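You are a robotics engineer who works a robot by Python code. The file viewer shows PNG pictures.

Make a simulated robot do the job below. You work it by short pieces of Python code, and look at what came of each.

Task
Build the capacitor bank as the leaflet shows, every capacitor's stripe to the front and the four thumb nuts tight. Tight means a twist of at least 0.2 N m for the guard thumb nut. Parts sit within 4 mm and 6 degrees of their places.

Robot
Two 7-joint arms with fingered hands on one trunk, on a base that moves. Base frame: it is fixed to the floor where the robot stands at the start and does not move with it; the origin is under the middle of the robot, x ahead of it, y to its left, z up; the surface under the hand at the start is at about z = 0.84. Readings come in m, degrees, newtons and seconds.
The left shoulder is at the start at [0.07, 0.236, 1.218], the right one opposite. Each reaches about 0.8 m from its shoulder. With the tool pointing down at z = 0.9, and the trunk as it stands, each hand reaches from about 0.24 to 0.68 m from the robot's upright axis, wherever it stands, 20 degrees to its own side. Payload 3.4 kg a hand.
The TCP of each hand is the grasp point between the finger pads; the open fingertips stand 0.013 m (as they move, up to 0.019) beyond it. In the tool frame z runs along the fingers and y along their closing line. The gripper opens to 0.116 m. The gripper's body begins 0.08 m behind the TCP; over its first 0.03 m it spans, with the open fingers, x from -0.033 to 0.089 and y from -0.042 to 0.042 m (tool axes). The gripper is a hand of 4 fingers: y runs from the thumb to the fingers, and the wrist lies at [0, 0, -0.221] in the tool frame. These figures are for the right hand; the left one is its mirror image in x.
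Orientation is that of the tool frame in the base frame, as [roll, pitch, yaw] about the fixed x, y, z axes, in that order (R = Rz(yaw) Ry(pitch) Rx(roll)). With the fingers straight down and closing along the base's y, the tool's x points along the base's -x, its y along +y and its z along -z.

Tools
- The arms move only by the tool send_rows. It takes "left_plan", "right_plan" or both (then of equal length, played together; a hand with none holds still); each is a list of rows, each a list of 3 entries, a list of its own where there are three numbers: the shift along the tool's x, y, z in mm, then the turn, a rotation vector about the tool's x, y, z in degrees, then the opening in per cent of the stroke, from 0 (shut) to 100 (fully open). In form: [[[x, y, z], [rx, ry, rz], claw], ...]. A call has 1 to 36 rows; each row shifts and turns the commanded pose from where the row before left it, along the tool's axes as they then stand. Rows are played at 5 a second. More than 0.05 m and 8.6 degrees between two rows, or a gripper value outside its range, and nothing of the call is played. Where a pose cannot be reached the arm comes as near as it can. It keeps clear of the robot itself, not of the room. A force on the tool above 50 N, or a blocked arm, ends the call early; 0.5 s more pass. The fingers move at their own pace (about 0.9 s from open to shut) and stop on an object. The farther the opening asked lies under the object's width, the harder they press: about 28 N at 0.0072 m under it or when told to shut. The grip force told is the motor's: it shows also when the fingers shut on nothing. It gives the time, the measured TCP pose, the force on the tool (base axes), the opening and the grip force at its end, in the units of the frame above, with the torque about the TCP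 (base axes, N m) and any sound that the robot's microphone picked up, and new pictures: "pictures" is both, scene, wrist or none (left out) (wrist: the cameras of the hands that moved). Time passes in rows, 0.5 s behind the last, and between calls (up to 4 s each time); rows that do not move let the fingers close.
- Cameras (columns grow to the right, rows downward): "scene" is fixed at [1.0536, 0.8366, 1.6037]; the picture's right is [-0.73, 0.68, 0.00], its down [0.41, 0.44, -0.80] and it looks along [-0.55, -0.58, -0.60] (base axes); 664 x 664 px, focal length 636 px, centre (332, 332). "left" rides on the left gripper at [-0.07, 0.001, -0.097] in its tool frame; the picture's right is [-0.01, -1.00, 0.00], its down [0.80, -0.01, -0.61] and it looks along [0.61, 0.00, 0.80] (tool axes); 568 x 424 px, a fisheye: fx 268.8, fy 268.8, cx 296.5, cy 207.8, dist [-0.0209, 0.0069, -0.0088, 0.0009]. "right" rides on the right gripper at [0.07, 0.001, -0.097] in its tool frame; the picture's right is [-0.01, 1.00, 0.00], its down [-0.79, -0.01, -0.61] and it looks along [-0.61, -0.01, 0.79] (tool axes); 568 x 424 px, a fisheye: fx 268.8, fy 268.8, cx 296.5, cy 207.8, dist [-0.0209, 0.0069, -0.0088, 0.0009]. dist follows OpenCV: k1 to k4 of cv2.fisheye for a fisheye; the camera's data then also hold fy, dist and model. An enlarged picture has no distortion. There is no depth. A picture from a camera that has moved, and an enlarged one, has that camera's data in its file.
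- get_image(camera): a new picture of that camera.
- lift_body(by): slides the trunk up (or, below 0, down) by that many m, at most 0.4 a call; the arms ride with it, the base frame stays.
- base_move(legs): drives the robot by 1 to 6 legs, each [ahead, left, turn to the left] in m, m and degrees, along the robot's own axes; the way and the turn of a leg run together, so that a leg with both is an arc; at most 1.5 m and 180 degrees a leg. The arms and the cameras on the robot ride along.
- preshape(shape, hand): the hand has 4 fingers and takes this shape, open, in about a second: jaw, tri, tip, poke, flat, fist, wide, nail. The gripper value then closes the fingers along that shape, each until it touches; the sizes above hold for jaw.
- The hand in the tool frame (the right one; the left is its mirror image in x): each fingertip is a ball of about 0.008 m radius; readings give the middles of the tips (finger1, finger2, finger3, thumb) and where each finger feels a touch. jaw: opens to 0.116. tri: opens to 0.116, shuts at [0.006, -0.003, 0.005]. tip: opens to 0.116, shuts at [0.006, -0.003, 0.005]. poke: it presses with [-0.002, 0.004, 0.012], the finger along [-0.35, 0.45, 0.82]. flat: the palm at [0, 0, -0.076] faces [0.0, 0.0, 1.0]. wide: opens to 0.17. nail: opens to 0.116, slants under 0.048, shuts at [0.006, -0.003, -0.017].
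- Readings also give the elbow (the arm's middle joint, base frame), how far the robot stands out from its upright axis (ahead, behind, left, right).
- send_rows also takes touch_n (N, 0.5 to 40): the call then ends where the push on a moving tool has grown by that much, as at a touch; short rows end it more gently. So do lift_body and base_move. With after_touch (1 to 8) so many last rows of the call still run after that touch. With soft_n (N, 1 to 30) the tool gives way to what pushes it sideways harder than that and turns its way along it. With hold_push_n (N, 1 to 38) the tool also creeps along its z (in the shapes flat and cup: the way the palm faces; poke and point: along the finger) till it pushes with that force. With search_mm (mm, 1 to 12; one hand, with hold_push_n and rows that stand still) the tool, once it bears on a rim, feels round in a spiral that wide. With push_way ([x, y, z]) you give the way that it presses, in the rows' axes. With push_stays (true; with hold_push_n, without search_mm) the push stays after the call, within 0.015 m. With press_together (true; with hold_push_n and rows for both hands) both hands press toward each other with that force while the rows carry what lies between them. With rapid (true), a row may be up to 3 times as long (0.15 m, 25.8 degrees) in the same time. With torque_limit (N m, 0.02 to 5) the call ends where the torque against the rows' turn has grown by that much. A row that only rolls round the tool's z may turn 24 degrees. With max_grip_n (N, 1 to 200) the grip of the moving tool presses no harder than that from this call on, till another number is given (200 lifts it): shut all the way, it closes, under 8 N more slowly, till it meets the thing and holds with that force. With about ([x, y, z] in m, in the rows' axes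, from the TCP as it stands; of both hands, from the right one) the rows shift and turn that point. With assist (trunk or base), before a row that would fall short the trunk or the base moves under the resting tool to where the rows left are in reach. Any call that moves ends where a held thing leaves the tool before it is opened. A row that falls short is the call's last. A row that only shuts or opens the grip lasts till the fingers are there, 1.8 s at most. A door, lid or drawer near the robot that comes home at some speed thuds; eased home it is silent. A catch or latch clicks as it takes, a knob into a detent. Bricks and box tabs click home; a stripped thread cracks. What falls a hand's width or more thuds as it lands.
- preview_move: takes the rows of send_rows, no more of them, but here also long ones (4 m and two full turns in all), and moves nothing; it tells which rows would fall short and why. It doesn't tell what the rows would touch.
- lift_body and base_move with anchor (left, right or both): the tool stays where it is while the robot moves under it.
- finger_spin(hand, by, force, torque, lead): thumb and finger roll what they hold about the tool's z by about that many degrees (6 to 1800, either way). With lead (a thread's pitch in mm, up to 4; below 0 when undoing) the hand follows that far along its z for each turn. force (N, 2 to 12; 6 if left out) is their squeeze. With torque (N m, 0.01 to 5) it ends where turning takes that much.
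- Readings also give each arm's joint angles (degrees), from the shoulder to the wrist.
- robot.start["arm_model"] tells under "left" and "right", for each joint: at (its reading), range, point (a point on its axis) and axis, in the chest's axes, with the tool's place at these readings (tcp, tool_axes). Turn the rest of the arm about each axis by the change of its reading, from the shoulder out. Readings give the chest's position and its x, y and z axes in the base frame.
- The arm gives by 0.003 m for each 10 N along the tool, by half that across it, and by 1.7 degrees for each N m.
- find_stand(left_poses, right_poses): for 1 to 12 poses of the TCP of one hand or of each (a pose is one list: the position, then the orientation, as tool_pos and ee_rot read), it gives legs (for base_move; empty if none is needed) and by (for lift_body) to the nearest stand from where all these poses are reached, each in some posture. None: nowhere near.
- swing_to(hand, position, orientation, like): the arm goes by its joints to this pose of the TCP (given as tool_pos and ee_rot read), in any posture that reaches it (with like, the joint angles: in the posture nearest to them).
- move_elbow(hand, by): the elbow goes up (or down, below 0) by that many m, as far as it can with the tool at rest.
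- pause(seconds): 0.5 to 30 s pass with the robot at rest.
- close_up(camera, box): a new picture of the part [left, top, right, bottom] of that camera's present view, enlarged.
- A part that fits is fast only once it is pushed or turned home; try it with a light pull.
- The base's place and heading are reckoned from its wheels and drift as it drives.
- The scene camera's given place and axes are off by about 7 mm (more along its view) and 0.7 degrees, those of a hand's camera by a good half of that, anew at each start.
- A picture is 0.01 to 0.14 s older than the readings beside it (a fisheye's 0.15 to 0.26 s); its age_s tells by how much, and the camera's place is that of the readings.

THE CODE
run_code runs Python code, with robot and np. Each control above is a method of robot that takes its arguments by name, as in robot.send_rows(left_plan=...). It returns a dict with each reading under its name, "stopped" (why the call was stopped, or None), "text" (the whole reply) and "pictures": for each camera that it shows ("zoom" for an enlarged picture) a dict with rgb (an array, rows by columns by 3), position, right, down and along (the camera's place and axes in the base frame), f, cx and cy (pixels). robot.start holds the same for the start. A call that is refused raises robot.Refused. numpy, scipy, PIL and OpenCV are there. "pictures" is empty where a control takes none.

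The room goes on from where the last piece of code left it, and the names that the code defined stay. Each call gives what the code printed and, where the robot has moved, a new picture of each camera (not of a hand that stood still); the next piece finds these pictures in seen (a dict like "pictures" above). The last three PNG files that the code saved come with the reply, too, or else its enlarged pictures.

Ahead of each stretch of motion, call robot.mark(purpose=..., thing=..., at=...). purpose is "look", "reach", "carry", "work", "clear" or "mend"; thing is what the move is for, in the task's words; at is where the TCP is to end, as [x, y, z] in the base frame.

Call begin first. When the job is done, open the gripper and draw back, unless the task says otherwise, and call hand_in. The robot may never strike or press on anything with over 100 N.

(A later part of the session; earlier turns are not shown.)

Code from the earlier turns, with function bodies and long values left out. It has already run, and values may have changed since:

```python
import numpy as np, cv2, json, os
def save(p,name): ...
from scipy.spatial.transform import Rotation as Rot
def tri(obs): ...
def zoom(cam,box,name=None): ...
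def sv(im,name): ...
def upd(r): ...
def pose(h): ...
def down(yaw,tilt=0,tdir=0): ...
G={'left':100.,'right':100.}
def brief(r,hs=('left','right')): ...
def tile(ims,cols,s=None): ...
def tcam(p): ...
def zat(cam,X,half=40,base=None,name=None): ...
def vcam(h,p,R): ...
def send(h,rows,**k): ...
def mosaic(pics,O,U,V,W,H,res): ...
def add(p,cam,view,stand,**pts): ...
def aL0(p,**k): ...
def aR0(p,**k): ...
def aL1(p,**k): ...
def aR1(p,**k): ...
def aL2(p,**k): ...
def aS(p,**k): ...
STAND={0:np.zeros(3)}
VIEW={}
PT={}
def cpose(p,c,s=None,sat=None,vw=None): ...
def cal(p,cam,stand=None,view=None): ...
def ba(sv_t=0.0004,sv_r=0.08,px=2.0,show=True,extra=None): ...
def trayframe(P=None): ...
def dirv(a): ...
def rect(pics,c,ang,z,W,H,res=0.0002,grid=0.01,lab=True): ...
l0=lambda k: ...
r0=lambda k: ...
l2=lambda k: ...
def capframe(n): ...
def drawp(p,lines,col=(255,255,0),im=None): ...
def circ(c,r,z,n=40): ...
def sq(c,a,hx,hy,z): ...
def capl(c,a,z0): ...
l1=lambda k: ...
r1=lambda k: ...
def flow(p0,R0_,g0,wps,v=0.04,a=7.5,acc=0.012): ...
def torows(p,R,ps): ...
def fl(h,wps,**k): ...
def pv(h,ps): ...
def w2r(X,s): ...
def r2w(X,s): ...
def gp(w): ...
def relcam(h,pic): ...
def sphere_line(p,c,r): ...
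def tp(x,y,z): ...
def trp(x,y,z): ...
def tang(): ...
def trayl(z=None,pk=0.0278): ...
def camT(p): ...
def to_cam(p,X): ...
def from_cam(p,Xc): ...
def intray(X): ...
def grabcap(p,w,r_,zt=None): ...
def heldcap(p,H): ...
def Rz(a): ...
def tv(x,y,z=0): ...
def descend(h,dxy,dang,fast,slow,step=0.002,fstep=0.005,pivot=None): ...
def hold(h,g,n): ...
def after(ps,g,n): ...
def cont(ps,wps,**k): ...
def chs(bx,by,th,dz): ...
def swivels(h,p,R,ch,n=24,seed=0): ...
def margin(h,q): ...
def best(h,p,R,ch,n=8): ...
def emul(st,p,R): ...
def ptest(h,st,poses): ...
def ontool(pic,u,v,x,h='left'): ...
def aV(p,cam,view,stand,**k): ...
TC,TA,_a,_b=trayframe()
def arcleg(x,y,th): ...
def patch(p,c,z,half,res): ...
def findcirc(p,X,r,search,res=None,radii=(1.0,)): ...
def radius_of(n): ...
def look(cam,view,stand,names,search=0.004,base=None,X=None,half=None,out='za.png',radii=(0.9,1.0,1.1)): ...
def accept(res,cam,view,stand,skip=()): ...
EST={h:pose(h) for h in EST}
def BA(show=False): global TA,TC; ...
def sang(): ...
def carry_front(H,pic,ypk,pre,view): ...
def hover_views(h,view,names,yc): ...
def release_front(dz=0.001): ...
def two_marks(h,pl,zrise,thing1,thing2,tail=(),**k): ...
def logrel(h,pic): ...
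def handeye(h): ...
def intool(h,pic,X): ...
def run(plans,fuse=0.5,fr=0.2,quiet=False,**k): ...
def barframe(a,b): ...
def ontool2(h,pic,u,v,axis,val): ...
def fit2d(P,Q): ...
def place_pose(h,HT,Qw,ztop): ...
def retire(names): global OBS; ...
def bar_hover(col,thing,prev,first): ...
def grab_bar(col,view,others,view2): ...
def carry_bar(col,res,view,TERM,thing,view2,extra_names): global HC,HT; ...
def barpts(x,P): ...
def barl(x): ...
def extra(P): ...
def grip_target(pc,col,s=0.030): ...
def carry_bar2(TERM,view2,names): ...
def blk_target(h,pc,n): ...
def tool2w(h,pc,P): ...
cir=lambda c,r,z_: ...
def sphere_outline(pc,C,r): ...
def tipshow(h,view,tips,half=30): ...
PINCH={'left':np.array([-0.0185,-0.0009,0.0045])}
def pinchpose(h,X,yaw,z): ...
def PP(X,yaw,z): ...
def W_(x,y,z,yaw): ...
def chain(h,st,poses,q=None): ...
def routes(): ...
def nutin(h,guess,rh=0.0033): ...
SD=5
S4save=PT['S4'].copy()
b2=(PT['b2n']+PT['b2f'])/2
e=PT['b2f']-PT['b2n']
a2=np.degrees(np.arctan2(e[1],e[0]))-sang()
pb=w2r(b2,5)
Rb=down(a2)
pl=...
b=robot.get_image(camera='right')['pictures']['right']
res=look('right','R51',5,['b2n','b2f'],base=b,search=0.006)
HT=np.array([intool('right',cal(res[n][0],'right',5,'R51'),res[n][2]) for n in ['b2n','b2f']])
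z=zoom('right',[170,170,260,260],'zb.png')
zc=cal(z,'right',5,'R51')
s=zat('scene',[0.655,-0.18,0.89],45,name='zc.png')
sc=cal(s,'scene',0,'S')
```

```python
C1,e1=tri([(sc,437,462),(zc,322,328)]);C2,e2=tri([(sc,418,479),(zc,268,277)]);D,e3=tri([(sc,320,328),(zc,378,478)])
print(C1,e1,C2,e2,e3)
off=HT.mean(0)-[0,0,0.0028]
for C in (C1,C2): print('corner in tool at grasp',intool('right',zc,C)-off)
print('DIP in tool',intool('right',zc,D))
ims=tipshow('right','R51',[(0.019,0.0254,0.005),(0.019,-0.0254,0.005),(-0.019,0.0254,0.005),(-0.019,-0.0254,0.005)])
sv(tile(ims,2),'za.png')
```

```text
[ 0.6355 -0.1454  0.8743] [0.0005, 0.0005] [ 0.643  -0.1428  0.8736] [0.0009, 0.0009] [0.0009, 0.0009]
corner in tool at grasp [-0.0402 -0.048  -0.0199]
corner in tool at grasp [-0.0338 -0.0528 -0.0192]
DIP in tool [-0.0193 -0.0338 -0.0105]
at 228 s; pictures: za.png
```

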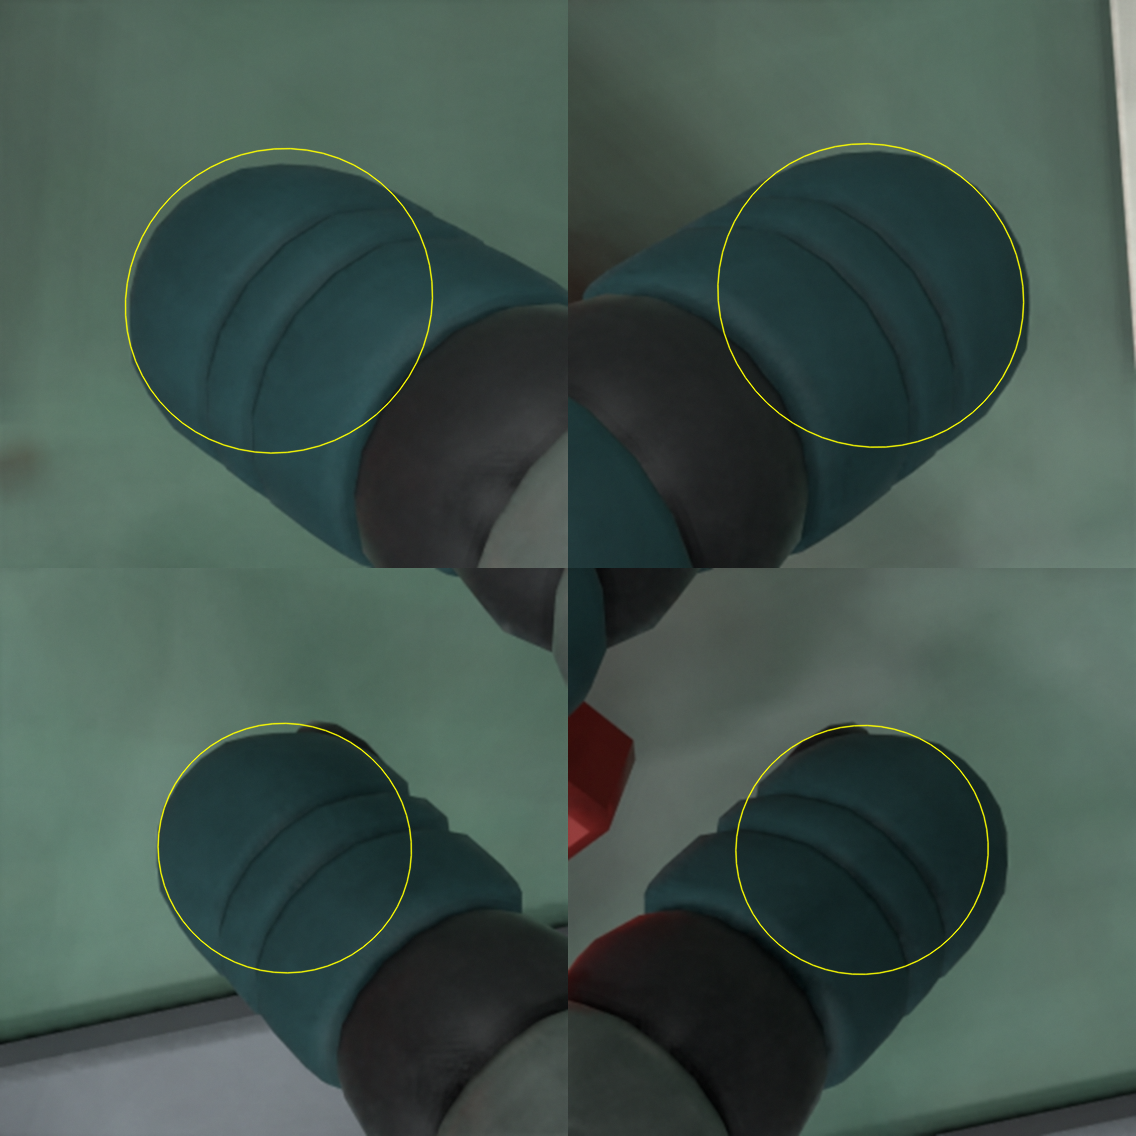

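```python
PINCH['right']=np.array([0.0185,0.0003,0.0045])
p,R=EST['right'];e=HT.mean(0)-[-0.0005,0.0003,0];e[2]=0;d=R@e;d[2]=0
ps=descend('right',d+(pose('right')[0]-p)*[0.5,0.5,0],0,0.038,0.0125,step=0.003,fstep=0.009)
robot.mark(purpose='reach',thing='white block',at=[float(x) for x in ps[-1][0]])
r=run({'right':ps},touch_n=2.5)
b=robot.get_image(camera='right')['pictures']['right'];logrel('right',b)
res=look('right','R52',5,['b2n','b2f'],base=b,search=0.006)
HT=np.array([intool('right',cal(res[n][0],'right',5,'R52'),res[n][2]) for n in ['b2n','b2f']]);print(HT)
```

```text
right err mm [ 0.4 -2.2 11.9] deg [ 0.04 -0.12 -0.07]
t 230.4 stopped: None
right [0.661, -0.212, 0.8655] [-179.9, -0.1, -18.6] F [-0.2, -0.5, 0.0] T [0.04, -0.01, 0.01] w 0.0345 gf 0.1 q [68.4, 52.0, -79.0, 17.2, -87.9, 75.4, -55.4] elb [0.3664, -0.268, 1.166]
['left_touch: [[-0.0174, 0.0123, 0.0037], -, -, [-0.0166, -0.0141, 0.0037]]', 'right hand out of reach, approached as far as the arm can: row 6 (row 6: the arm is stretched; short by 0.003 m and 0.0 degrees)', "right joints allow a turn about the tool's z of: [230.0, -110.0]"]
b2n off mm [-0.9  0.8] score 1.24 r 5.0
b2f off mm [-0.5  0.5] score 1.19 r 5.0
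[[-0.0142 -0.0009  0.0147]
 [ 0.01   -0.0008  0.0147]]
at 230 s; pictures: scene, right, za.png
```

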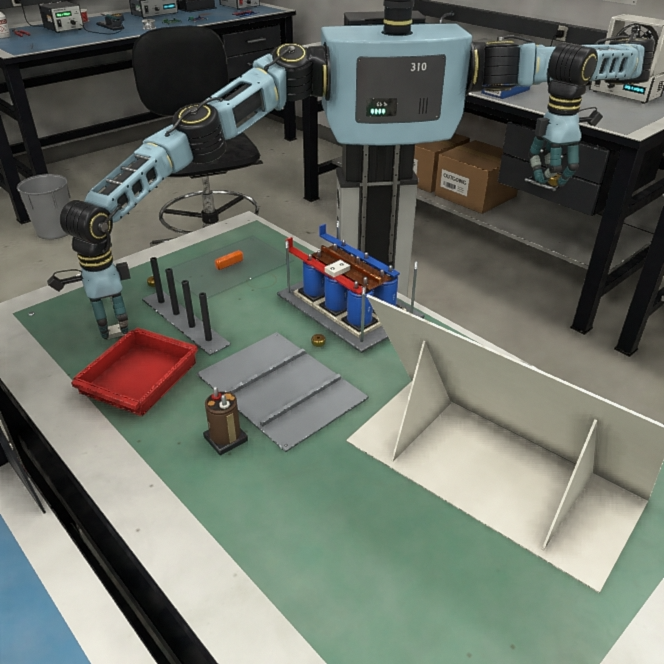

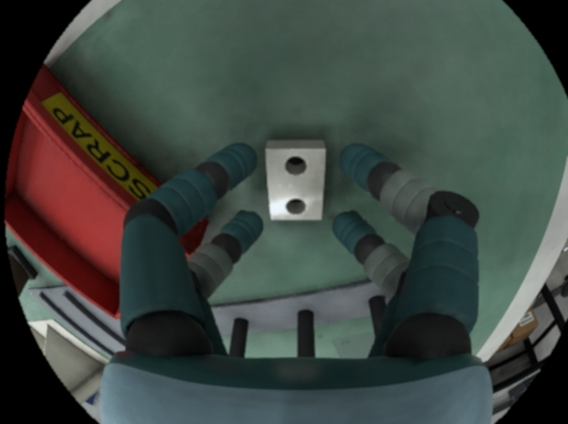

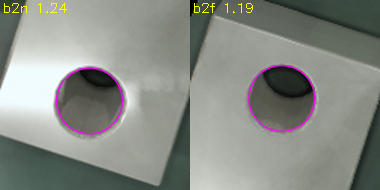

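```python
robot.mark(purpose='reach',thing='white block',at=[0.659,-0.211,0.8545])
r=upd(robot.lift_body(by=-0.025,anchor='right'));brief(r);print(r['chest position'])
EST['right']=pose('right');EST['left']=pose('left')
b=robot.get_image(camera='right')['pictures']['right'];logrel('right',b)
res=look('right','R53',5,['b2n','b2f'],base=b,search=0.006)
HT=np.array([intool('right',cal(res[n][0],'right',5,'R53'),res[n][2]) for n in ['b2n','b2f']]);print(HT)
```

```text
t 231.5 stopped: None
left [-0.1236, 0.2497, 1.0558] [-179.9, 0.2, -27.6] F [-0.1, 0.2, -0.9] T [0.02, 0.02, 0.02] w 0.0195 gf 9.7 q [105.6, 76.8, -91.2, 130.3, -78.4, 98.4, 64.4] elb [-0.4235, 0.2279, 1.2276]
right [0.6598, -0.2111, 0.8657] [180.0, -0.1, -18.6] F [-0.5, 0.1, 0.6] T [0.0, -0.01, 0.01] w 0.0345 gf 0.1 q [69.3, 58.3, -76.9, 28.6, -91.1, 78.1, -49.9] elb [0.369, -0.2942, 1.1503]
[-0.1275, -0.1961, 1.2039]
b2n off mm [-0.4 -0.3] score 1.32 r 5.0
b2f off mm [-0.1 -0.5] score 1.33 r 5.0
[[-0.013  -0.0006  0.0143]
 [ 0.0111 -0.0004  0.0143]]
at 232 s; pictures: scene, left, za.png
```

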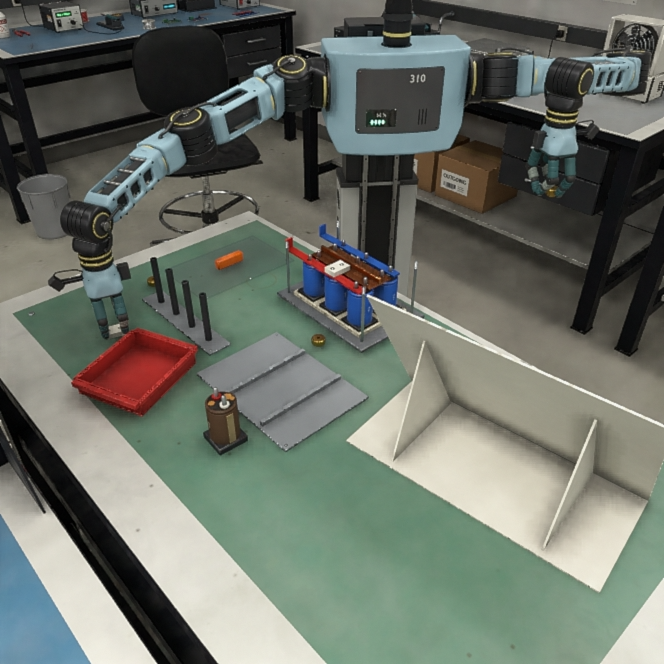

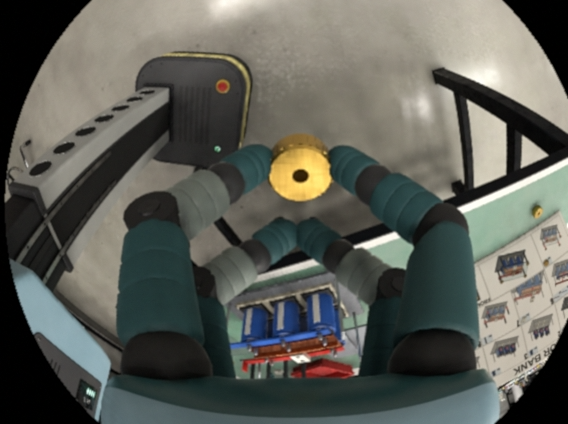

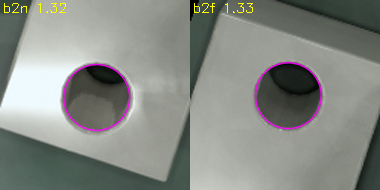

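```python
p,R=EST['right'];e=HT.mean(0)-[-0.0005,0.0003,0];e[2]=0;d=R@e;d[2]=0
ps=descend('right',d,0,0.006,0.008,step=0.002,fstep=0.003)
r=run({'right':ps},touch_n=2.5)
b=robot.get_image(camera='right')['pictures']['right'];logrel('right',b)
res=look('right','R54',5,['b2n','b2f'],base=b,search=0.006)
HT=np.array([intool('right',cal(res[n][0],'right',5,'R54'),res[n][2]) for n in ['b2n','b2f']]);print(HT)
c=HT.mean(0)
if r['stopped'] and abs(c[0]+0.0005)<0.0011 and abs(c[1])<0.002 and c[2]<0.004:
    p,R=EST['right'];p1=p+[0,0,0.0005]
    ps=[(p1,R,gp(0.029)),(p1,R,gp(0.023))];ps+=after(ps,gp(0.023),2)
    r=run({'right':ps},max_grip_n=9)
```

```text
right err mm [-0.2 -0.7  0. ] deg [ 0.09 -0.03  0.  ]
t 233.4 stopped: stopped in row 6 (right hand): the force on the tool changed by as much as was asked; the commanded pose now lies on the row's line, as far along as the tool got
right [0.6594, -0.2109, 0.8535] [-179.9, -0.1, -18.6] F [0.3, -0.6, 1.0] T [0.06, -0.03, -0.04] w 0.0345 gf 0.0 q [68.2, 56.4, -76.6, 25.5, -90.6, 76.8, -51.3] elb [0.3675, -0.2898, 1.1468]
['left_touch: [[-0.0173, 0.0118, 0.0037], -, -, [-0.0177, -0.0141, 0.0046]]', 'right_touch: [-, -, [-0.0186, -0.0279, 0.0136], -]', "right joints allow a turn about the tool's z of: [220.0, -120.0]"]
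b2n off mm [ 0.4 -0.8] score 1.26 r 5.0
b2f off mm [ 0.7 -1.1] score 1.33 r 5.0
[[-0.0124  0.0003  0.0022]
 [ 0.0118  0.0003  0.0023]]
right err mm [-0.3  0.1  0. ] deg [ 0.08 -0.03  0.  ]
t 235.3 stopped: None
right [0.6592, -0.2104, 0.854] [-179.9, -0.1, -18.6] F [0.2, 0.2, 0.3] T [-0.03, -0.03, 0.01] w 0.0269 gf 9.3 q [68.2, 56.6, -76.7, 26.0, -90.6, 76.9, -51.1] elb [0.3719, -0.288, 1.1451]
['left_mean force: [-0.09, -0.03, -0.36]', 'left_touch: [[-0.0172, 0.0117, 0.004], -, -, [-0.0171, -0.0138, 0.0049]]', 'right_mean force: [0.28, -0.08, -0.18]', 'right_touch: [[0.0178, 0.0135, 0.0045], [-0.0186, 0.0141, 0.0047], [-0.0182, -0.0132, 0.0042], [0.0191, -0.0137, 0.0039]]', "right joints allow a turn about the tool's z of: [220.0, -120.0]"]
at 235 s; pictures: scene, right, za.png
```

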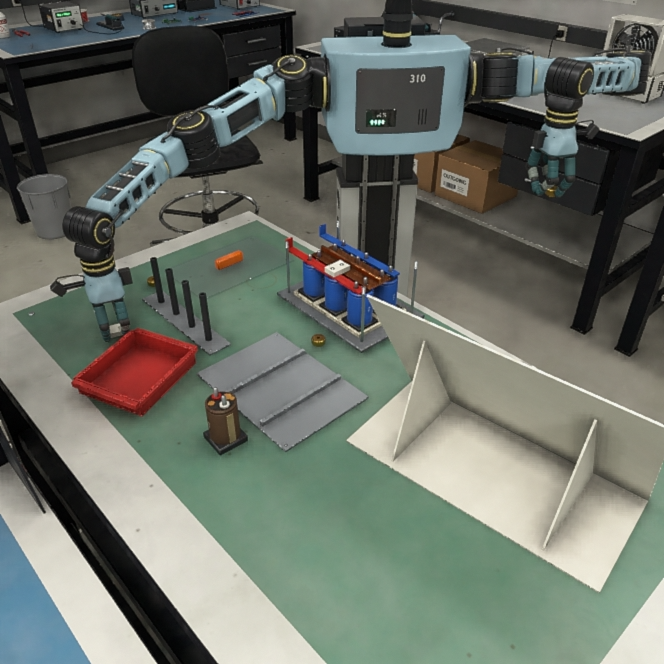

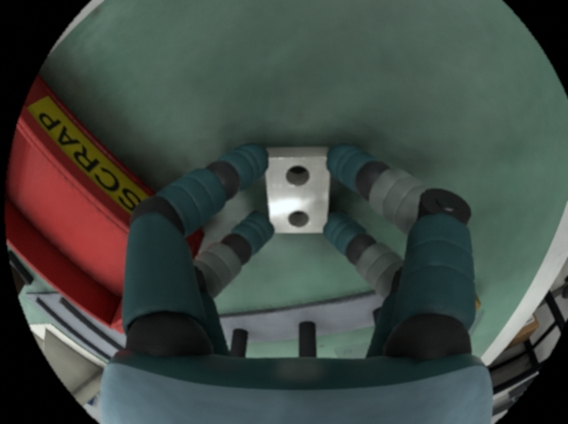

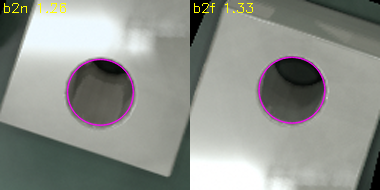

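```python
b=robot.get_image(camera='right')['pictures']['right'];logrel('right',b)
res=look('right','R55',5,['b2n','b2f'],base=b,search=0.004)
HTb=np.array([intool('right',cal(res[n][0],'right',5,'R55'),res[n][2]) for n in ['b2n','b2f']]);print(HTb)
retire(['b2n','b2f'])
pT,RT=place_pose('right',HTb,[PT['FMw'],PT['FMr']],0.955);print(pT,Rot.from_matrix(RT).as_euler('xyz',degrees=True))
p,R=EST['right']
pl=fl('right',[dict(p=p+[0,0,0.035],r=0.01,v=0.012),dict(p=[0.645,-0.205,1.025],r=0.05),dict(p=pT+[0.04,-0.02,0.07],R=RT,r=0.045),dict(p=pT+[0,0,0.036],v=0.02)],v=0.04)
if pv('right',pl):
    robot.mark(purpose='carry',thing='white block',at=[float(x) for x in pT])
    r=run({'right':pl})
```

```text
b2n off mm [ 0.5 -1.6] score 1.18 r 5.0
b2f off mm [ 0.9 -1.4] score 1.28 r 5.0
[[-0.0123  0.0007  0.002 ]
 [ 0.0119  0.0004  0.002 ]]
[0.2239 0.0559 0.957 ] [180.       0.      -4.0619]
22 rows; every row is in reach
right err mm [-1.5 -0.2 -0.7] deg [ 0.2  -0.01 -0.04]
t 240.9 stopped: None
right [0.2224, 0.0557, 0.9923] [-179.8, 0.0, -4.1] F [-0.2, -0.8, 0.2] T [0.01, 0.02, 0.0] w 0.0263 gf 9.0 q [81.7, 42.3, -78.8, 114.4, -93.5, 97.4, 37.6] elb [0.3638, -0.2165, 1.1789]
['left_touch: [[-0.0168, 0.0115, 0.0036], -, -, [-0.0174, -0.0148, 0.0052]]', 'right_touch: [[0.019, 0.0147, 0.004], [-0.0189, 0.0139, 0.0038], [-0.0188, -0.0134, 0.0034], [0.0186, -0.0139, 0.0039]]', "right joints allow a turn about the tool's z of: [130.0, -210.0]"]
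at 241 s; pictures: scene, right, za.png
```

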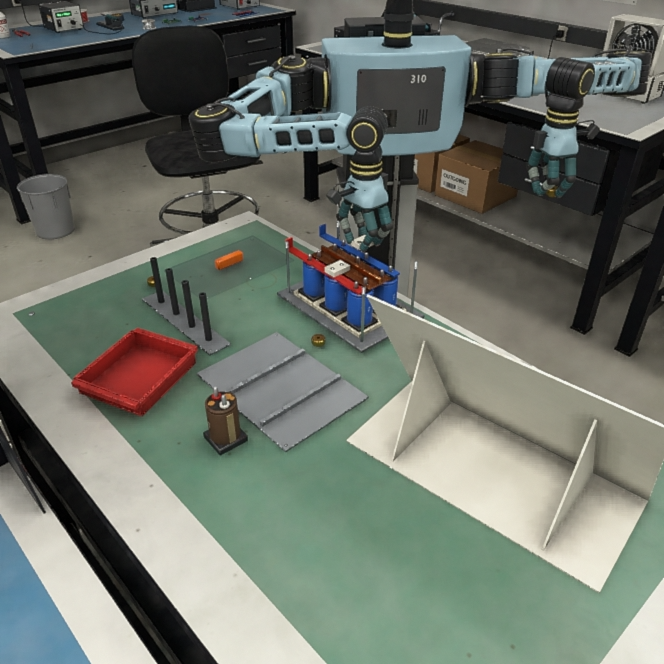

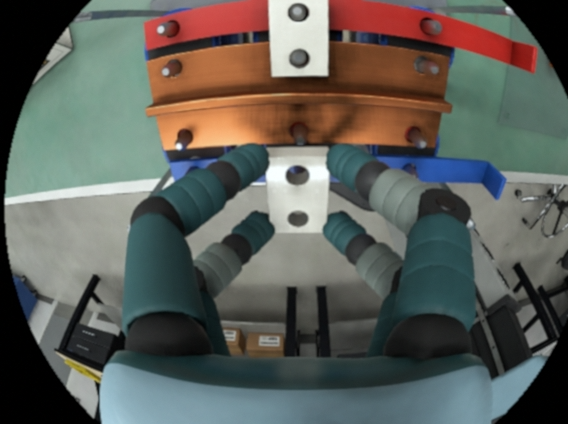

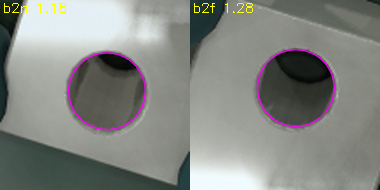

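```python
b=robot.get_image(camera='right')['pictures']['right'];logrel('right',b);bc=cal(b,'right',5,'R56')
XB={n:tool2w('right',bc,HTb[i]) for i,n in enumerate(['b2n','b2f'])}
tn=['FLr','FMr','FRr','BLr','BLw','BRr','BRw','BMr','BMw']
res=look('right','R56',5,tn+['b2n','b2f'],base=b,X=XB)
TT={n:intool('right',cal(res[n][0],'right',5,'R56'),res[n][2]) for n in res};print({k:v.round(4).tolist() for k,v in TT.items()})
```

```text
FLr off mm [ 0.6 -1.3] score 1.42 r 2.0
FMr off mm [ 0.6 -1.1] score 0.67 r 2.0
FRr off mm [ 0.2 -1.7] score 0.77 r 2.0
BLr off mm [ 0.5 -1. ] score 1.27 r 2.0
BLw off mm [ 0.5 -0.9] score 1.22 r 2.0
BRr off mm [ 0.7 -1.6] score 0.67 r 2.0
BRw off mm [ 0.6 -1.6] score 0.96 r 2.0
BMr off mm [ 0.6 -0.9] score 0.78 r 2.0
BMw off mm [ 0.6 -1. ] score 0.55 r 2.0
b2n off mm [0.1 0.2] score 1.15 r 5.0
b2f off mm [0.1 0.2] score 1.33 r 5.0
{'FLr': [0.0138, -0.0681, 0.0354], 'FMr': [0.0144, 0.0019, 0.0353], 'FRr': [0.0148, 0.073, 0.0352], 'BLr': [0.0823, -0.0684, 0.0355], 'BLw': [0.0583, -0.0682, 0.0355], 'BRr': [0.0833, 0.072, 0.0353], 'BRw': [0.0592, 0.0723, 0.0352], 'BMr': [0.083, 0.0005, 0.0353], 'BMw': [0.059, 0.0008, 0.0353], 'b2n': [-0.0122, 0.0005, 0.002], 'b2f': [0.012, 0.0002, 0.002]}
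at 241 s; pictures: za.png
```

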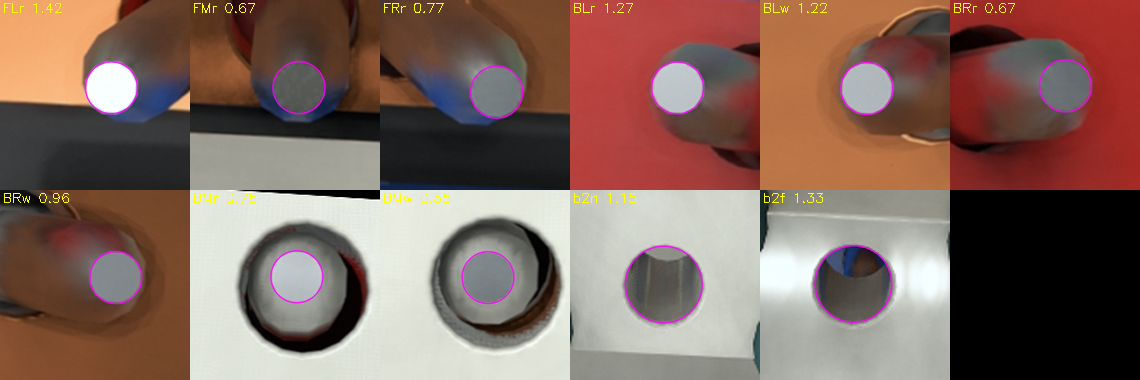

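```python
accept({k:v for k,v in res.items() if k in tn},'right','R56',5)
p,R=pose('right');d=R@np.array([0.0025,0.0017,0]);d[2]=0
EST['right']=(p*0.5+EST['right'][0]*0.5,EST['right'][1])
ps=descend('right',d,0,0.017,0.0225,step=0.003,fstep=0.0045)
robot.mark(purpose='carry',thing='white block',at=[float(x) for x in pT])
r=run({'right':ps},touch_n=3)
z=zoom('right',[240,130,360,250],'za.png')
```

```text
right err mm [-0.6  1.1  0. ] deg [ 0.16 -0.01 -0.03]
t 244.1 stopped: stopped in row 12 (right hand): the force on the tool changed by as much as was asked; the commanded pose now lies on the row's line, as far along as the tool got
right [0.2246, 0.055, 0.9587] [-179.8, 0.0, -4.1] F [-0.7, 0.6, -0.7] T [0.02, 0.03, 0.01] w 0.0263 gf 9.3 q [78.2, 43.4, -81.3, 114.7, -97.8, 93.8, 36.7] elb [0.3632, -0.2186, 1.1611]
['left_touch: [[-0.0167, 0.0125, 0.0044], -, -, [-0.0171, -0.014, 0.0043]]', 'right_touch: [[0.0184, 0.0141, 0.0042], [-0.019, 0.014, 0.0037], [-0.0193, -0.0138, 0.0033], [0.019, -0.0148, 0.0043]]', "right joints allow a turn about the tool's z of: [140.0, -210.0]"]
at 244 s; pictures: scene, right, za.png
```

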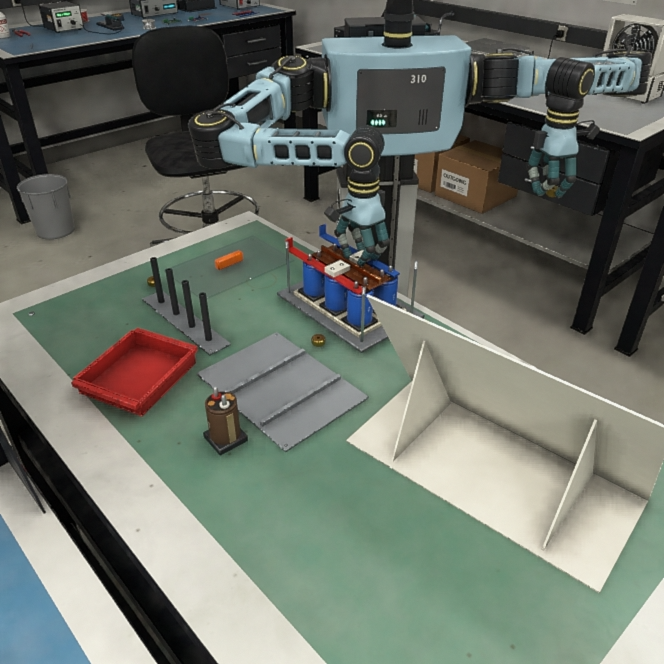

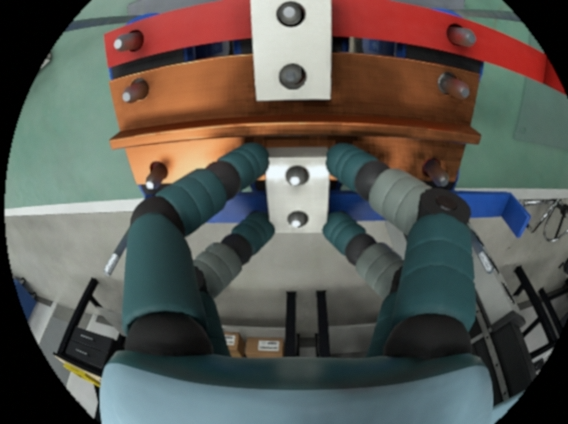

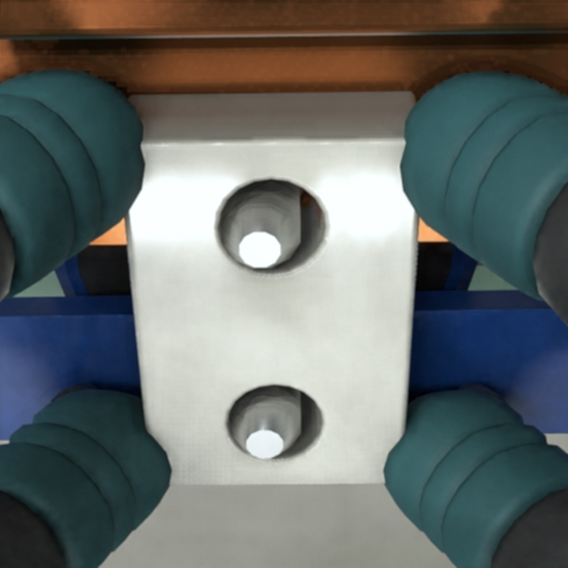

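```python
def pinch_at(h,Xw,yaw,zball):
    "TCP pose (robot frame) that puts the pinch pair's middle on world point Xw at height zball"
    R=down(yaw);X=w2r(np.r_[Xw[:2],zball],SD);return X-R@PINCH[h],R
p,R=EST['right'];ps_,Rs_=pinch_at('right',PT['S4'],-10,0.9465)
pl=[(p+[0,0,0.0005],R,gp(0.032)),(p+[0,0,0.001],R,gp(0.037))]
pl+=cont(pl,[dict(p=p+[0,0,0.06],r=0.03,v=0.02),dict(p=ps_+[-0.03,0.005,0.065],R=Rs_,g=gp(0.03),r=0.04),dict(p=ps_+[0,0,0.032],v=0.02)],v=0.04)
if pv('right',pl): r=two_marks('right',pl,0.04,'white block','sleeve')
b=robot.get_image(camera='right')['pictures']['right'];logrel('right',b)
res=look('right','R57',5,['S4','S3'],base=b,search=0.005,radii=(0.9,1.0,1.1))
TT={n:intool('right',cal(res[n][0],'right',5,'R57'),res[n][2]) for n in res};print(TT)
```

```text
16 rows; every row is in reach
right err mm [-0.1 -0.1 -1.7] deg [-0.2   0.03  0.1 ]
t 249.8 stopped: None
right [0.5215, -0.0537, 0.9813] [179.8, 0.0, -9.9] F [-1.1, 0.8, -0.2] T [0.0, -0.02, -0.02] w 0.0307 gf 0.1 q [78.3, 64.8, -73.5, 79.8, -96.0, 94.8, -13.9] elb [0.3715, -0.3226, 1.1818]
['left_touch: [[-0.0169, 0.0118, 0.0052], -, -, [-0.0172, -0.0139, 0.005]]', "right joints allow a turn about the tool's z of: [180.0, -150.0]"]
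S4 off mm [-0.9  0.5] score 1.02 r 3.6
S3 off mm [-0.4  0.2] score 1.01 r 3.6
{'S4': array([ 0.0172, -0.0008,  0.0289]), 'S3': array([0.0255, 0.0589, 0.029 ])}
at 250 s; pictures: scene, right, za.png
```

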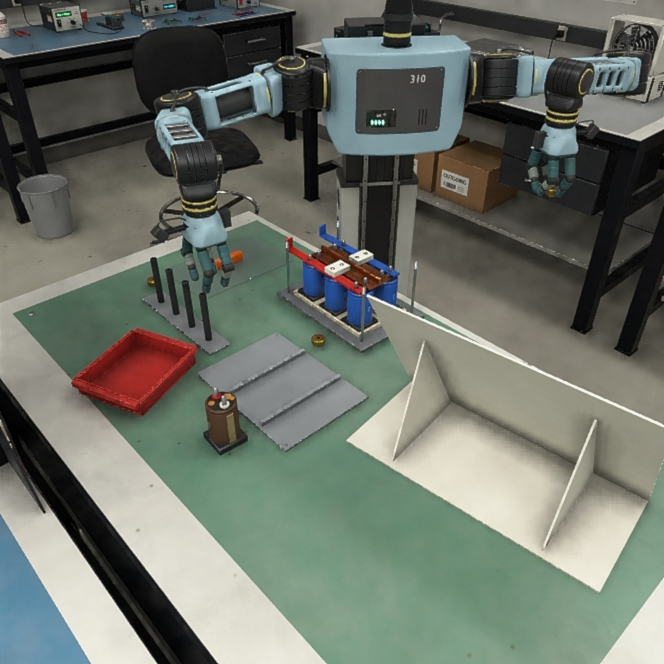

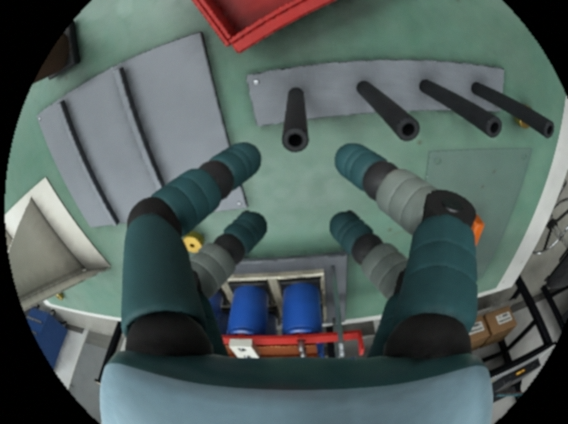

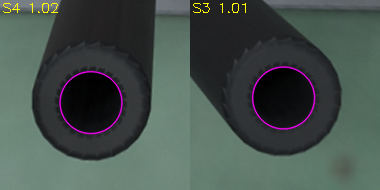

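```python
res=look('right','R57',5,['S4','S3','S2','S1','nutB'],base=b,search=0.004,radii=(0.95,1.0,1.1),out='zc.png');accept(res,'right','R57',5)
rs=look('scene','S',0,['S4'],search=0.004,radii=(1.0,),out='zb.png');accept(rs,'scene','S',0)
BA();print({k:PT[k].round(4) for k in ['S1','S2','S3','S4']},STAND[5],VIEW['R57'])
z=zoom('right',[255,75,335,155]);zc=cal(z,'right',5,'R57')
s=zat('scene',[0.537,-0.08,0.9],40);sc=cal(s,'scene',0,'S')
def tube(X,z0,z1,r=0.006): return [cir(X,r,z0),cir(X,r,z1)]
L=tube(PT['S4'],0.845,PT['S4'][2])+tube(PT['S3'],0.845,PT['S3'][2])
sv(tile([drawp(zc,L),drawp(sc,L)],2,664),'za.png')
print(intool('right',zc,PT['S4']))
```

```text
S4 off mm [-0.9  0.5] score 1.04 r 3.6
S3 off mm [-0.4  0.2] score 1.02 r 3.6
S2 off mm [-0.1 -0.5] score 0.97 r 3.42
S1 off mm [-0.  -1.1] score 0.83 r 3.42
nutB off mm [-1.2 -0.1] score 1.44 r 3.3
S4 off mm [-0.7 -0.3] score 0.77 r 3.6
{'S1': array([ 0.5331, -0.2309,  0.9527]), 'S2': array([ 0.5345, -0.1709,  0.9527]), 'S3': array([ 0.5359, -0.1109,  0.9527]), 'S4': array([ 0.5373, -0.051 ,  0.9527])} [-0.001  -0.0009  0.0102] [ 0.0004 -0.0003 -0.0003 -0.     -0.0009 -0.0008]
[ 0.0175 -0.0007  0.0283]
at 250 s; pictures: zc.png, zb.png, za.png
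```

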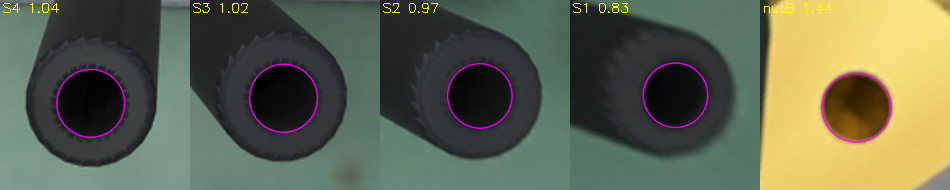

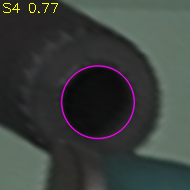

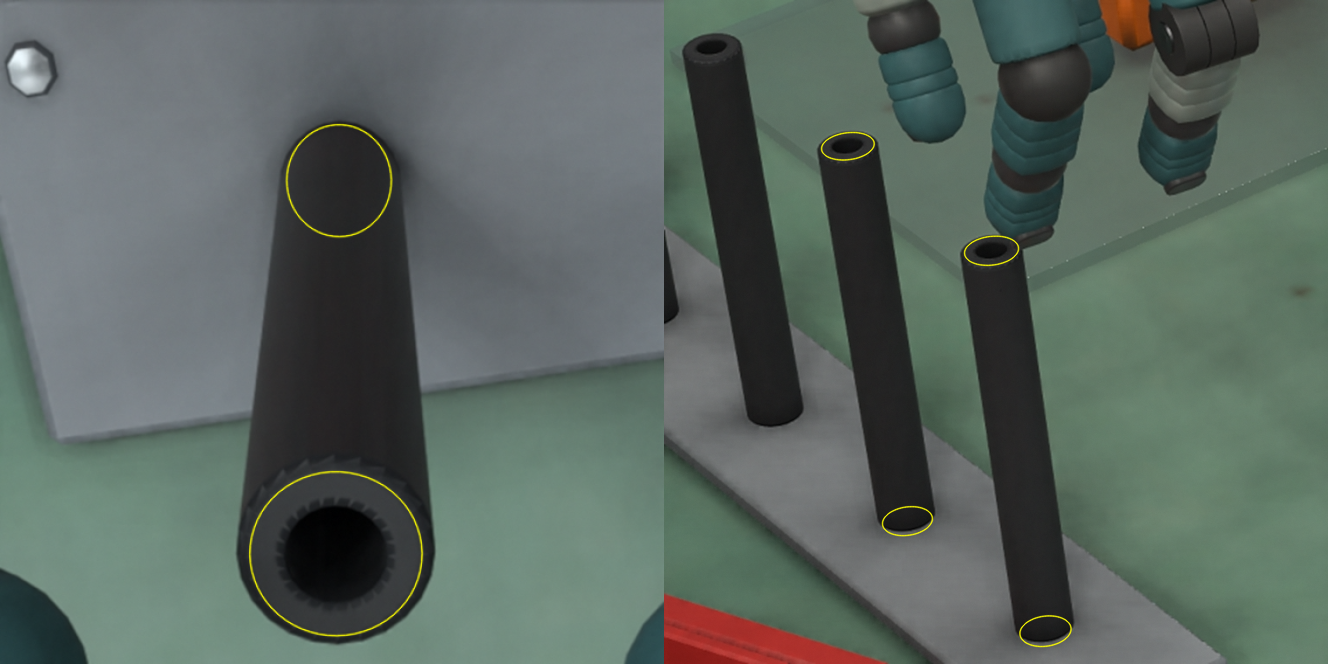

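```python
def sleeve_down(n,view,T,depth=0.006):
    p,R=EST['right'];e=T-(PINCH['right']-[0,0,depth]);dz=e[2];e[2]=0;d=R@e;d[2]=0
    ps=descend('right',d,0,dz-0.008,0.008,step=0.004,fstep=0.008);g0=G['right']
    ps=[(a,b_,g0+(gp(0.023)-g0)*min(1,(i+1)/3)) for i,(a,b_,_) in enumerate(ps)]
    robot.mark(purpose='reach',thing='sleeve',at=[float(x) for x in ps[-1][0]])
    r=run({'right':ps},touch_n=3)
    b=robot.get_image(camera='right')['pictures']['right'];logrel('right',b)
    res=look('right',view,5,[n],base=b,search=0.004,radii=(1.0,))
    T=intool('right',cal(res[n][0],'right',5,view),res[n][2]);print('top in tool',T);return r,T
r,T=sleeve_down('S4','R58',intool('right',zc,PT['S4']))
```

```text
right err mm [-0.2  0.7 -0. ] deg [-0.16  0.03  0.08]
t 251.5 stopped: None
right [0.5205, -0.0517, 0.9523] [179.8, 0.0, -9.9] F [0.4, 0.1, -0.3] T [-0.04, 0.01, -0.02] w 0.0227 gf 0.1 q [78.5, 64.9, -78.8, 79.6, -95.0, 89.9, -13.6] elb [0.3714, -0.3202, 1.1794]
['left_touch: [[-0.0172, 0.0122, 0.0048], -, -, [-0.0174, -0.014, 0.005]]', "right joints allow a turn about the tool's z of: [180.0, -150.0]"]
S4 off mm [-0.1 -0.1] score 0.96 r 3.6
top in tool [ 0.0203  0.0011 -0.0011]
at 251 s; pictures: scene, right, za.png
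```

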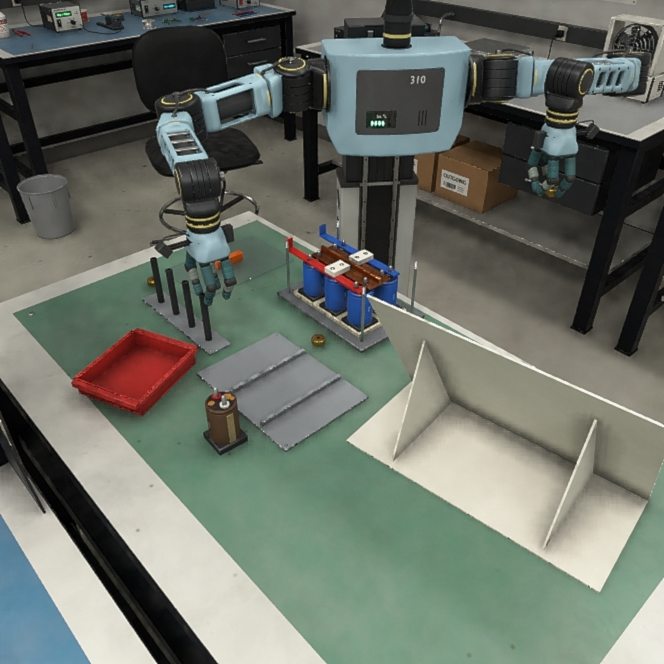

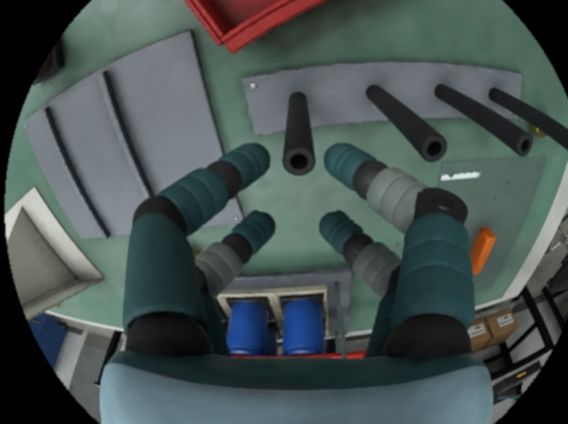

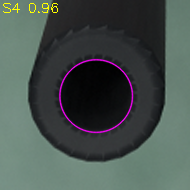

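```python
p,R=EST['right'];e=T-PINCH['right'];e[2]=0;d=R@e;d[2]=-0.0003
r=run({'right':[(p+d,R,gp(0.0185))]},max_grip_n=7)
b=robot.get_image(camera='right')['pictures']['right'];logrel('right',b)
res=look('right','R59',5,['S4'],base=b,search=0.004,radii=(1.0,))
T=intool('right',cal(res['S4'][0],'right',5,'R59'),res['S4'][2]);print('top in tool',T,r['right_fingertips'])
z=zoom('right',[248,110,348,210]);zc=cal(z,'right',5,'R59');Y=res['S4'][2]
w=0.0185/2+0.008
L=[sphere_outline(zc,tool2w('right',cal(b,'right',5,'R59'),PINCH['right']+[0,s*w,0]),0.008) for s in(1,-1)]+[cir(Y,0.0068,Y[2]-0.006)]
sv(drawp(zc,L),'za.png')
```

```text
right err mm [ 0.3 -0.8 -0.6] deg [-0.13  0.02  0.06]
t 252.2 stopped: None
right [0.5225, -0.0539, 0.9514] [179.8, 0.0, -9.9] F [0.6, -0.5, 0.3] T [0.03, 0.02, 0.04] w 0.0173 gf 0.0 q [78.4, 64.9, -78.8, 79.3, -95.0, 89.7, -14.0] elb [0.3714, -0.3202, 1.1794]
['left_touch: [[-0.0178, 0.0119, 0.0048], -, -, [-0.0169, -0.0131, 0.0048]]', "right joints allow a turn about the tool's z of: [180.0, -150.0]"]
S4 off mm [ 0.3 -0.4] score 1.02 r 3.6
top in tool [ 0.0186  0.0007 -0.0025] [[0.0188, 0.0161, 0.0039], [-0.0194, 0.0158, 0.0048], [-0.0188, -0.0167, 0.0039], [0.0195, -0.0165, 0.0052]]
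at 252 s; pictures: scene, right, za.png
```

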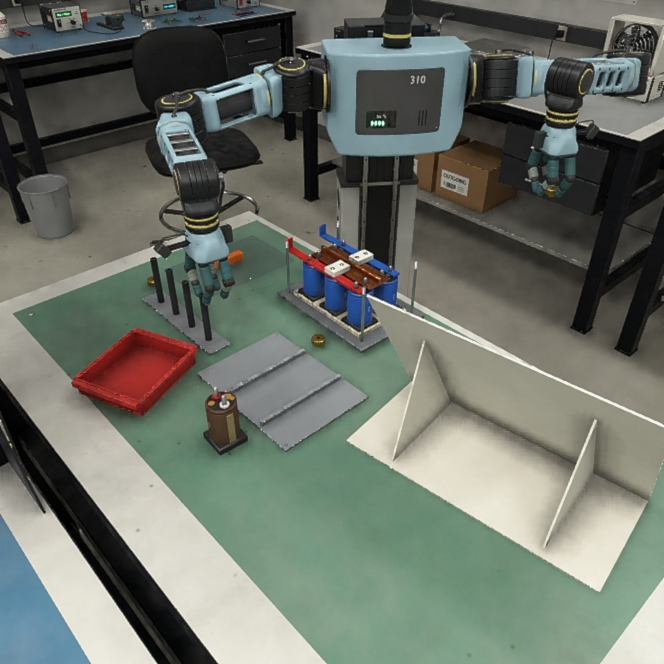

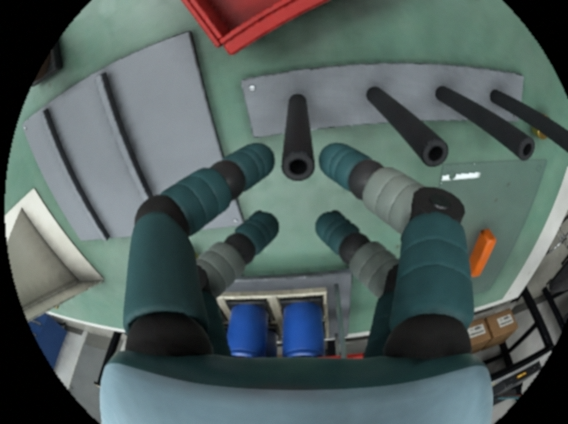

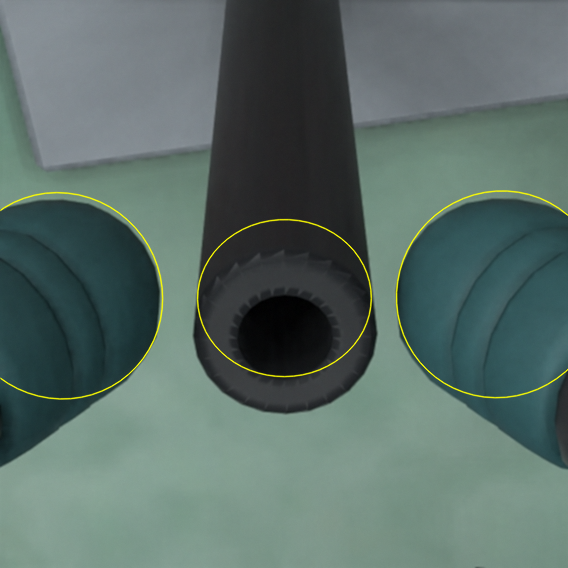

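```python
p,R=EST['right']
r=run({'right':[(p,R,0.0)]*3},max_grip_n=7)
def sleeve_show(T,view=None,out='za.png'):
    b=robot.get_image(camera='right')['pictures']['right'];bc=cal(b,'right',SD,view);X=tool2w('right',bc,T)
    z=zoom('right',[248,85,348,185]);zc=cal(z,'right',SD,view);Y,s,rr,sh=findcirc(zc,X,0.0036,0.004);Tt=intool('right',zc,Y);print('top in tool',Tt,round(s,2))
    sv(drawp(zc,[cir(Y,0.0036,Y[2]),cir(Y,0.0068,Y[2]-0.1065)]),out);return Tt,zc,Y
Tt,zc,Y=sleeve_show([0.0186,0.0007,-0.002]);print(r['right_fingertips'])
```

```text
right err mm [ 0.1 -0.4 -0.4] deg [-0.1   0.02  0.05]
t 253.6 stopped: None
right [0.5225, -0.0539, 0.9513] [179.8, 0.0, -9.9] F [0.4, 0.4, 0.6] T [-0.01, -0.01, 0.04] w 0.0051 gf 6.6 q [78.4, 64.9, -78.8, 79.3, -95.0, 89.7, -14.0] elb [0.3714, -0.3202, 1.1794]
['left_mean force: [-0.1, 0.05, -0.75]', 'left_touch: [[-0.0168, 0.0114, 0.0047], -, -, [-0.0168, -0.0138, 0.0053]]', 'right_mean force: [0.11, -0.12, -0.01]', 'right_touch: [[0.0196, 0.0072, 0.0049], -, -, [0.0182, -0.0051, 0.0051]]', "right joints allow a turn about the tool's z of: [180.0, -150.0]"]
top in tool [ 0.0179  0.0024 -0.002 ] 0.98
[[0.0189, 0.0149, 0.005], [-0.019, 0.0061, 0.0045], [-0.0186, -0.0061, 0.0039], [0.019, -0.0108, 0.0034]]
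at 254 s; pictures: scene, right, za.png
```

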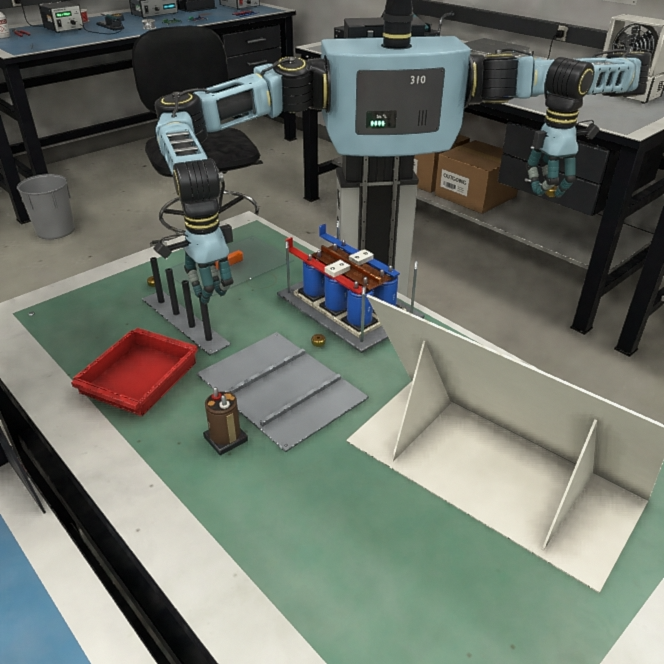

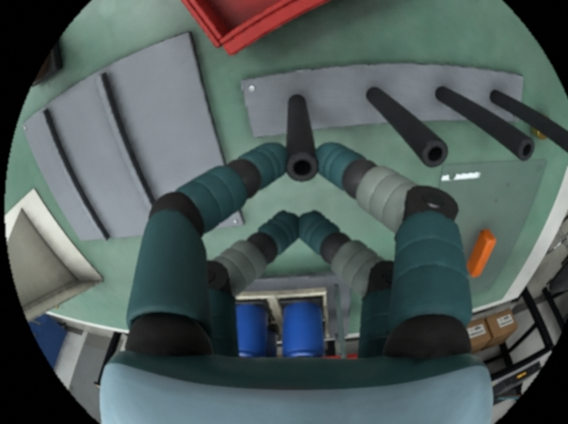

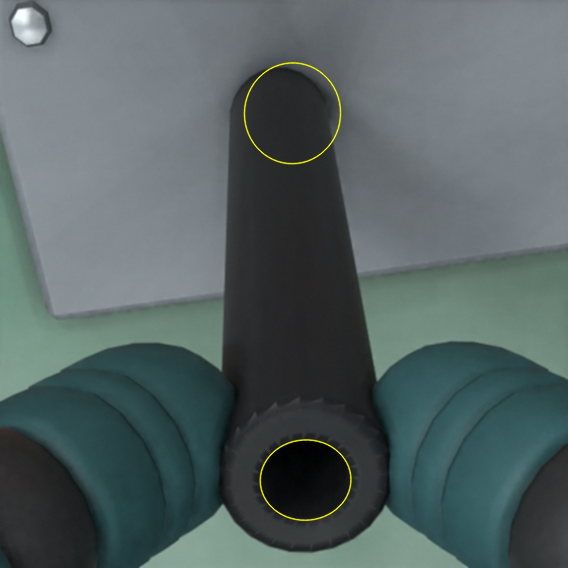

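```python
SL=0.107
def sleeve_carry(post,yaw,Bt,via=None,clear=0.013):
    "Bt: the sleeve's lower end in the tool frame"
    p,R=EST['right'];Rh=down(yaw);ph=w2r(PT[post]+[0,0,clear],SD)-Rh@Bt
    w=[dict(p=p+[0,0,0.03],r=0.005,v=0.01),dict(p=[p[0],p[1],ph[2]+0.012],r=0.035,v=0.03)]
    if via is not None: w.append(dict(p=[via[0],via[1],ph[2]+0.014],R=down(via[2]),r=0.06))
    u=ph-(p if via is None else np.r_[via[:2],0]);u[2]=0;u/=np.linalg.norm(u)
    w+=[dict(p=ph-u*0.03+[0,0,0.012],R=Rh,r=0.015),dict(p=ph,v=0.015)]
    pl=fl('right',w,v=0.035,acc=0.008)
    if pv('right',pl):
        robot.mark(purpose='carry',thing='sleeve',at=[float(ph[0]),float(ph[1]),float(ph[2]-0.138)])
        return run({'right':pl})
retire(['S4'])
r=sleeve_carry('PFL',-4,np.array([0.0186,0.0007,-0.002+SL]))
```

```text
23 rows; every row is in reach
right err mm [-0.  -0.5  0.4] deg [-0.11 -0.09 -0.3 ]
t 259.6 stopped: None
right [0.1763, 0.173, 1.0962] [179.9, -0.1, -4.3] F [0.6, 0.4, -1.7] T [-0.03, -0.02, -0.03] w 0.0049 gf 6.9 q [101.6, 14.7, -84.2, 80.4, -80.5, 100.5, 33.6] elb [0.2954, -0.1041, 1.2588]
['left_touch: [[-0.0172, 0.0126, 0.0048], -, -, [-0.0173, -0.0125, 0.0052]]', 'right_touch: [[0.0195, 0.0078, 0.0044], -, -, [0.0184, -0.0048, 0.0042]]', "right joints allow a turn about the tool's z of: [140.0, -200.0]"]
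at 260 s; pictures: scene, right
```

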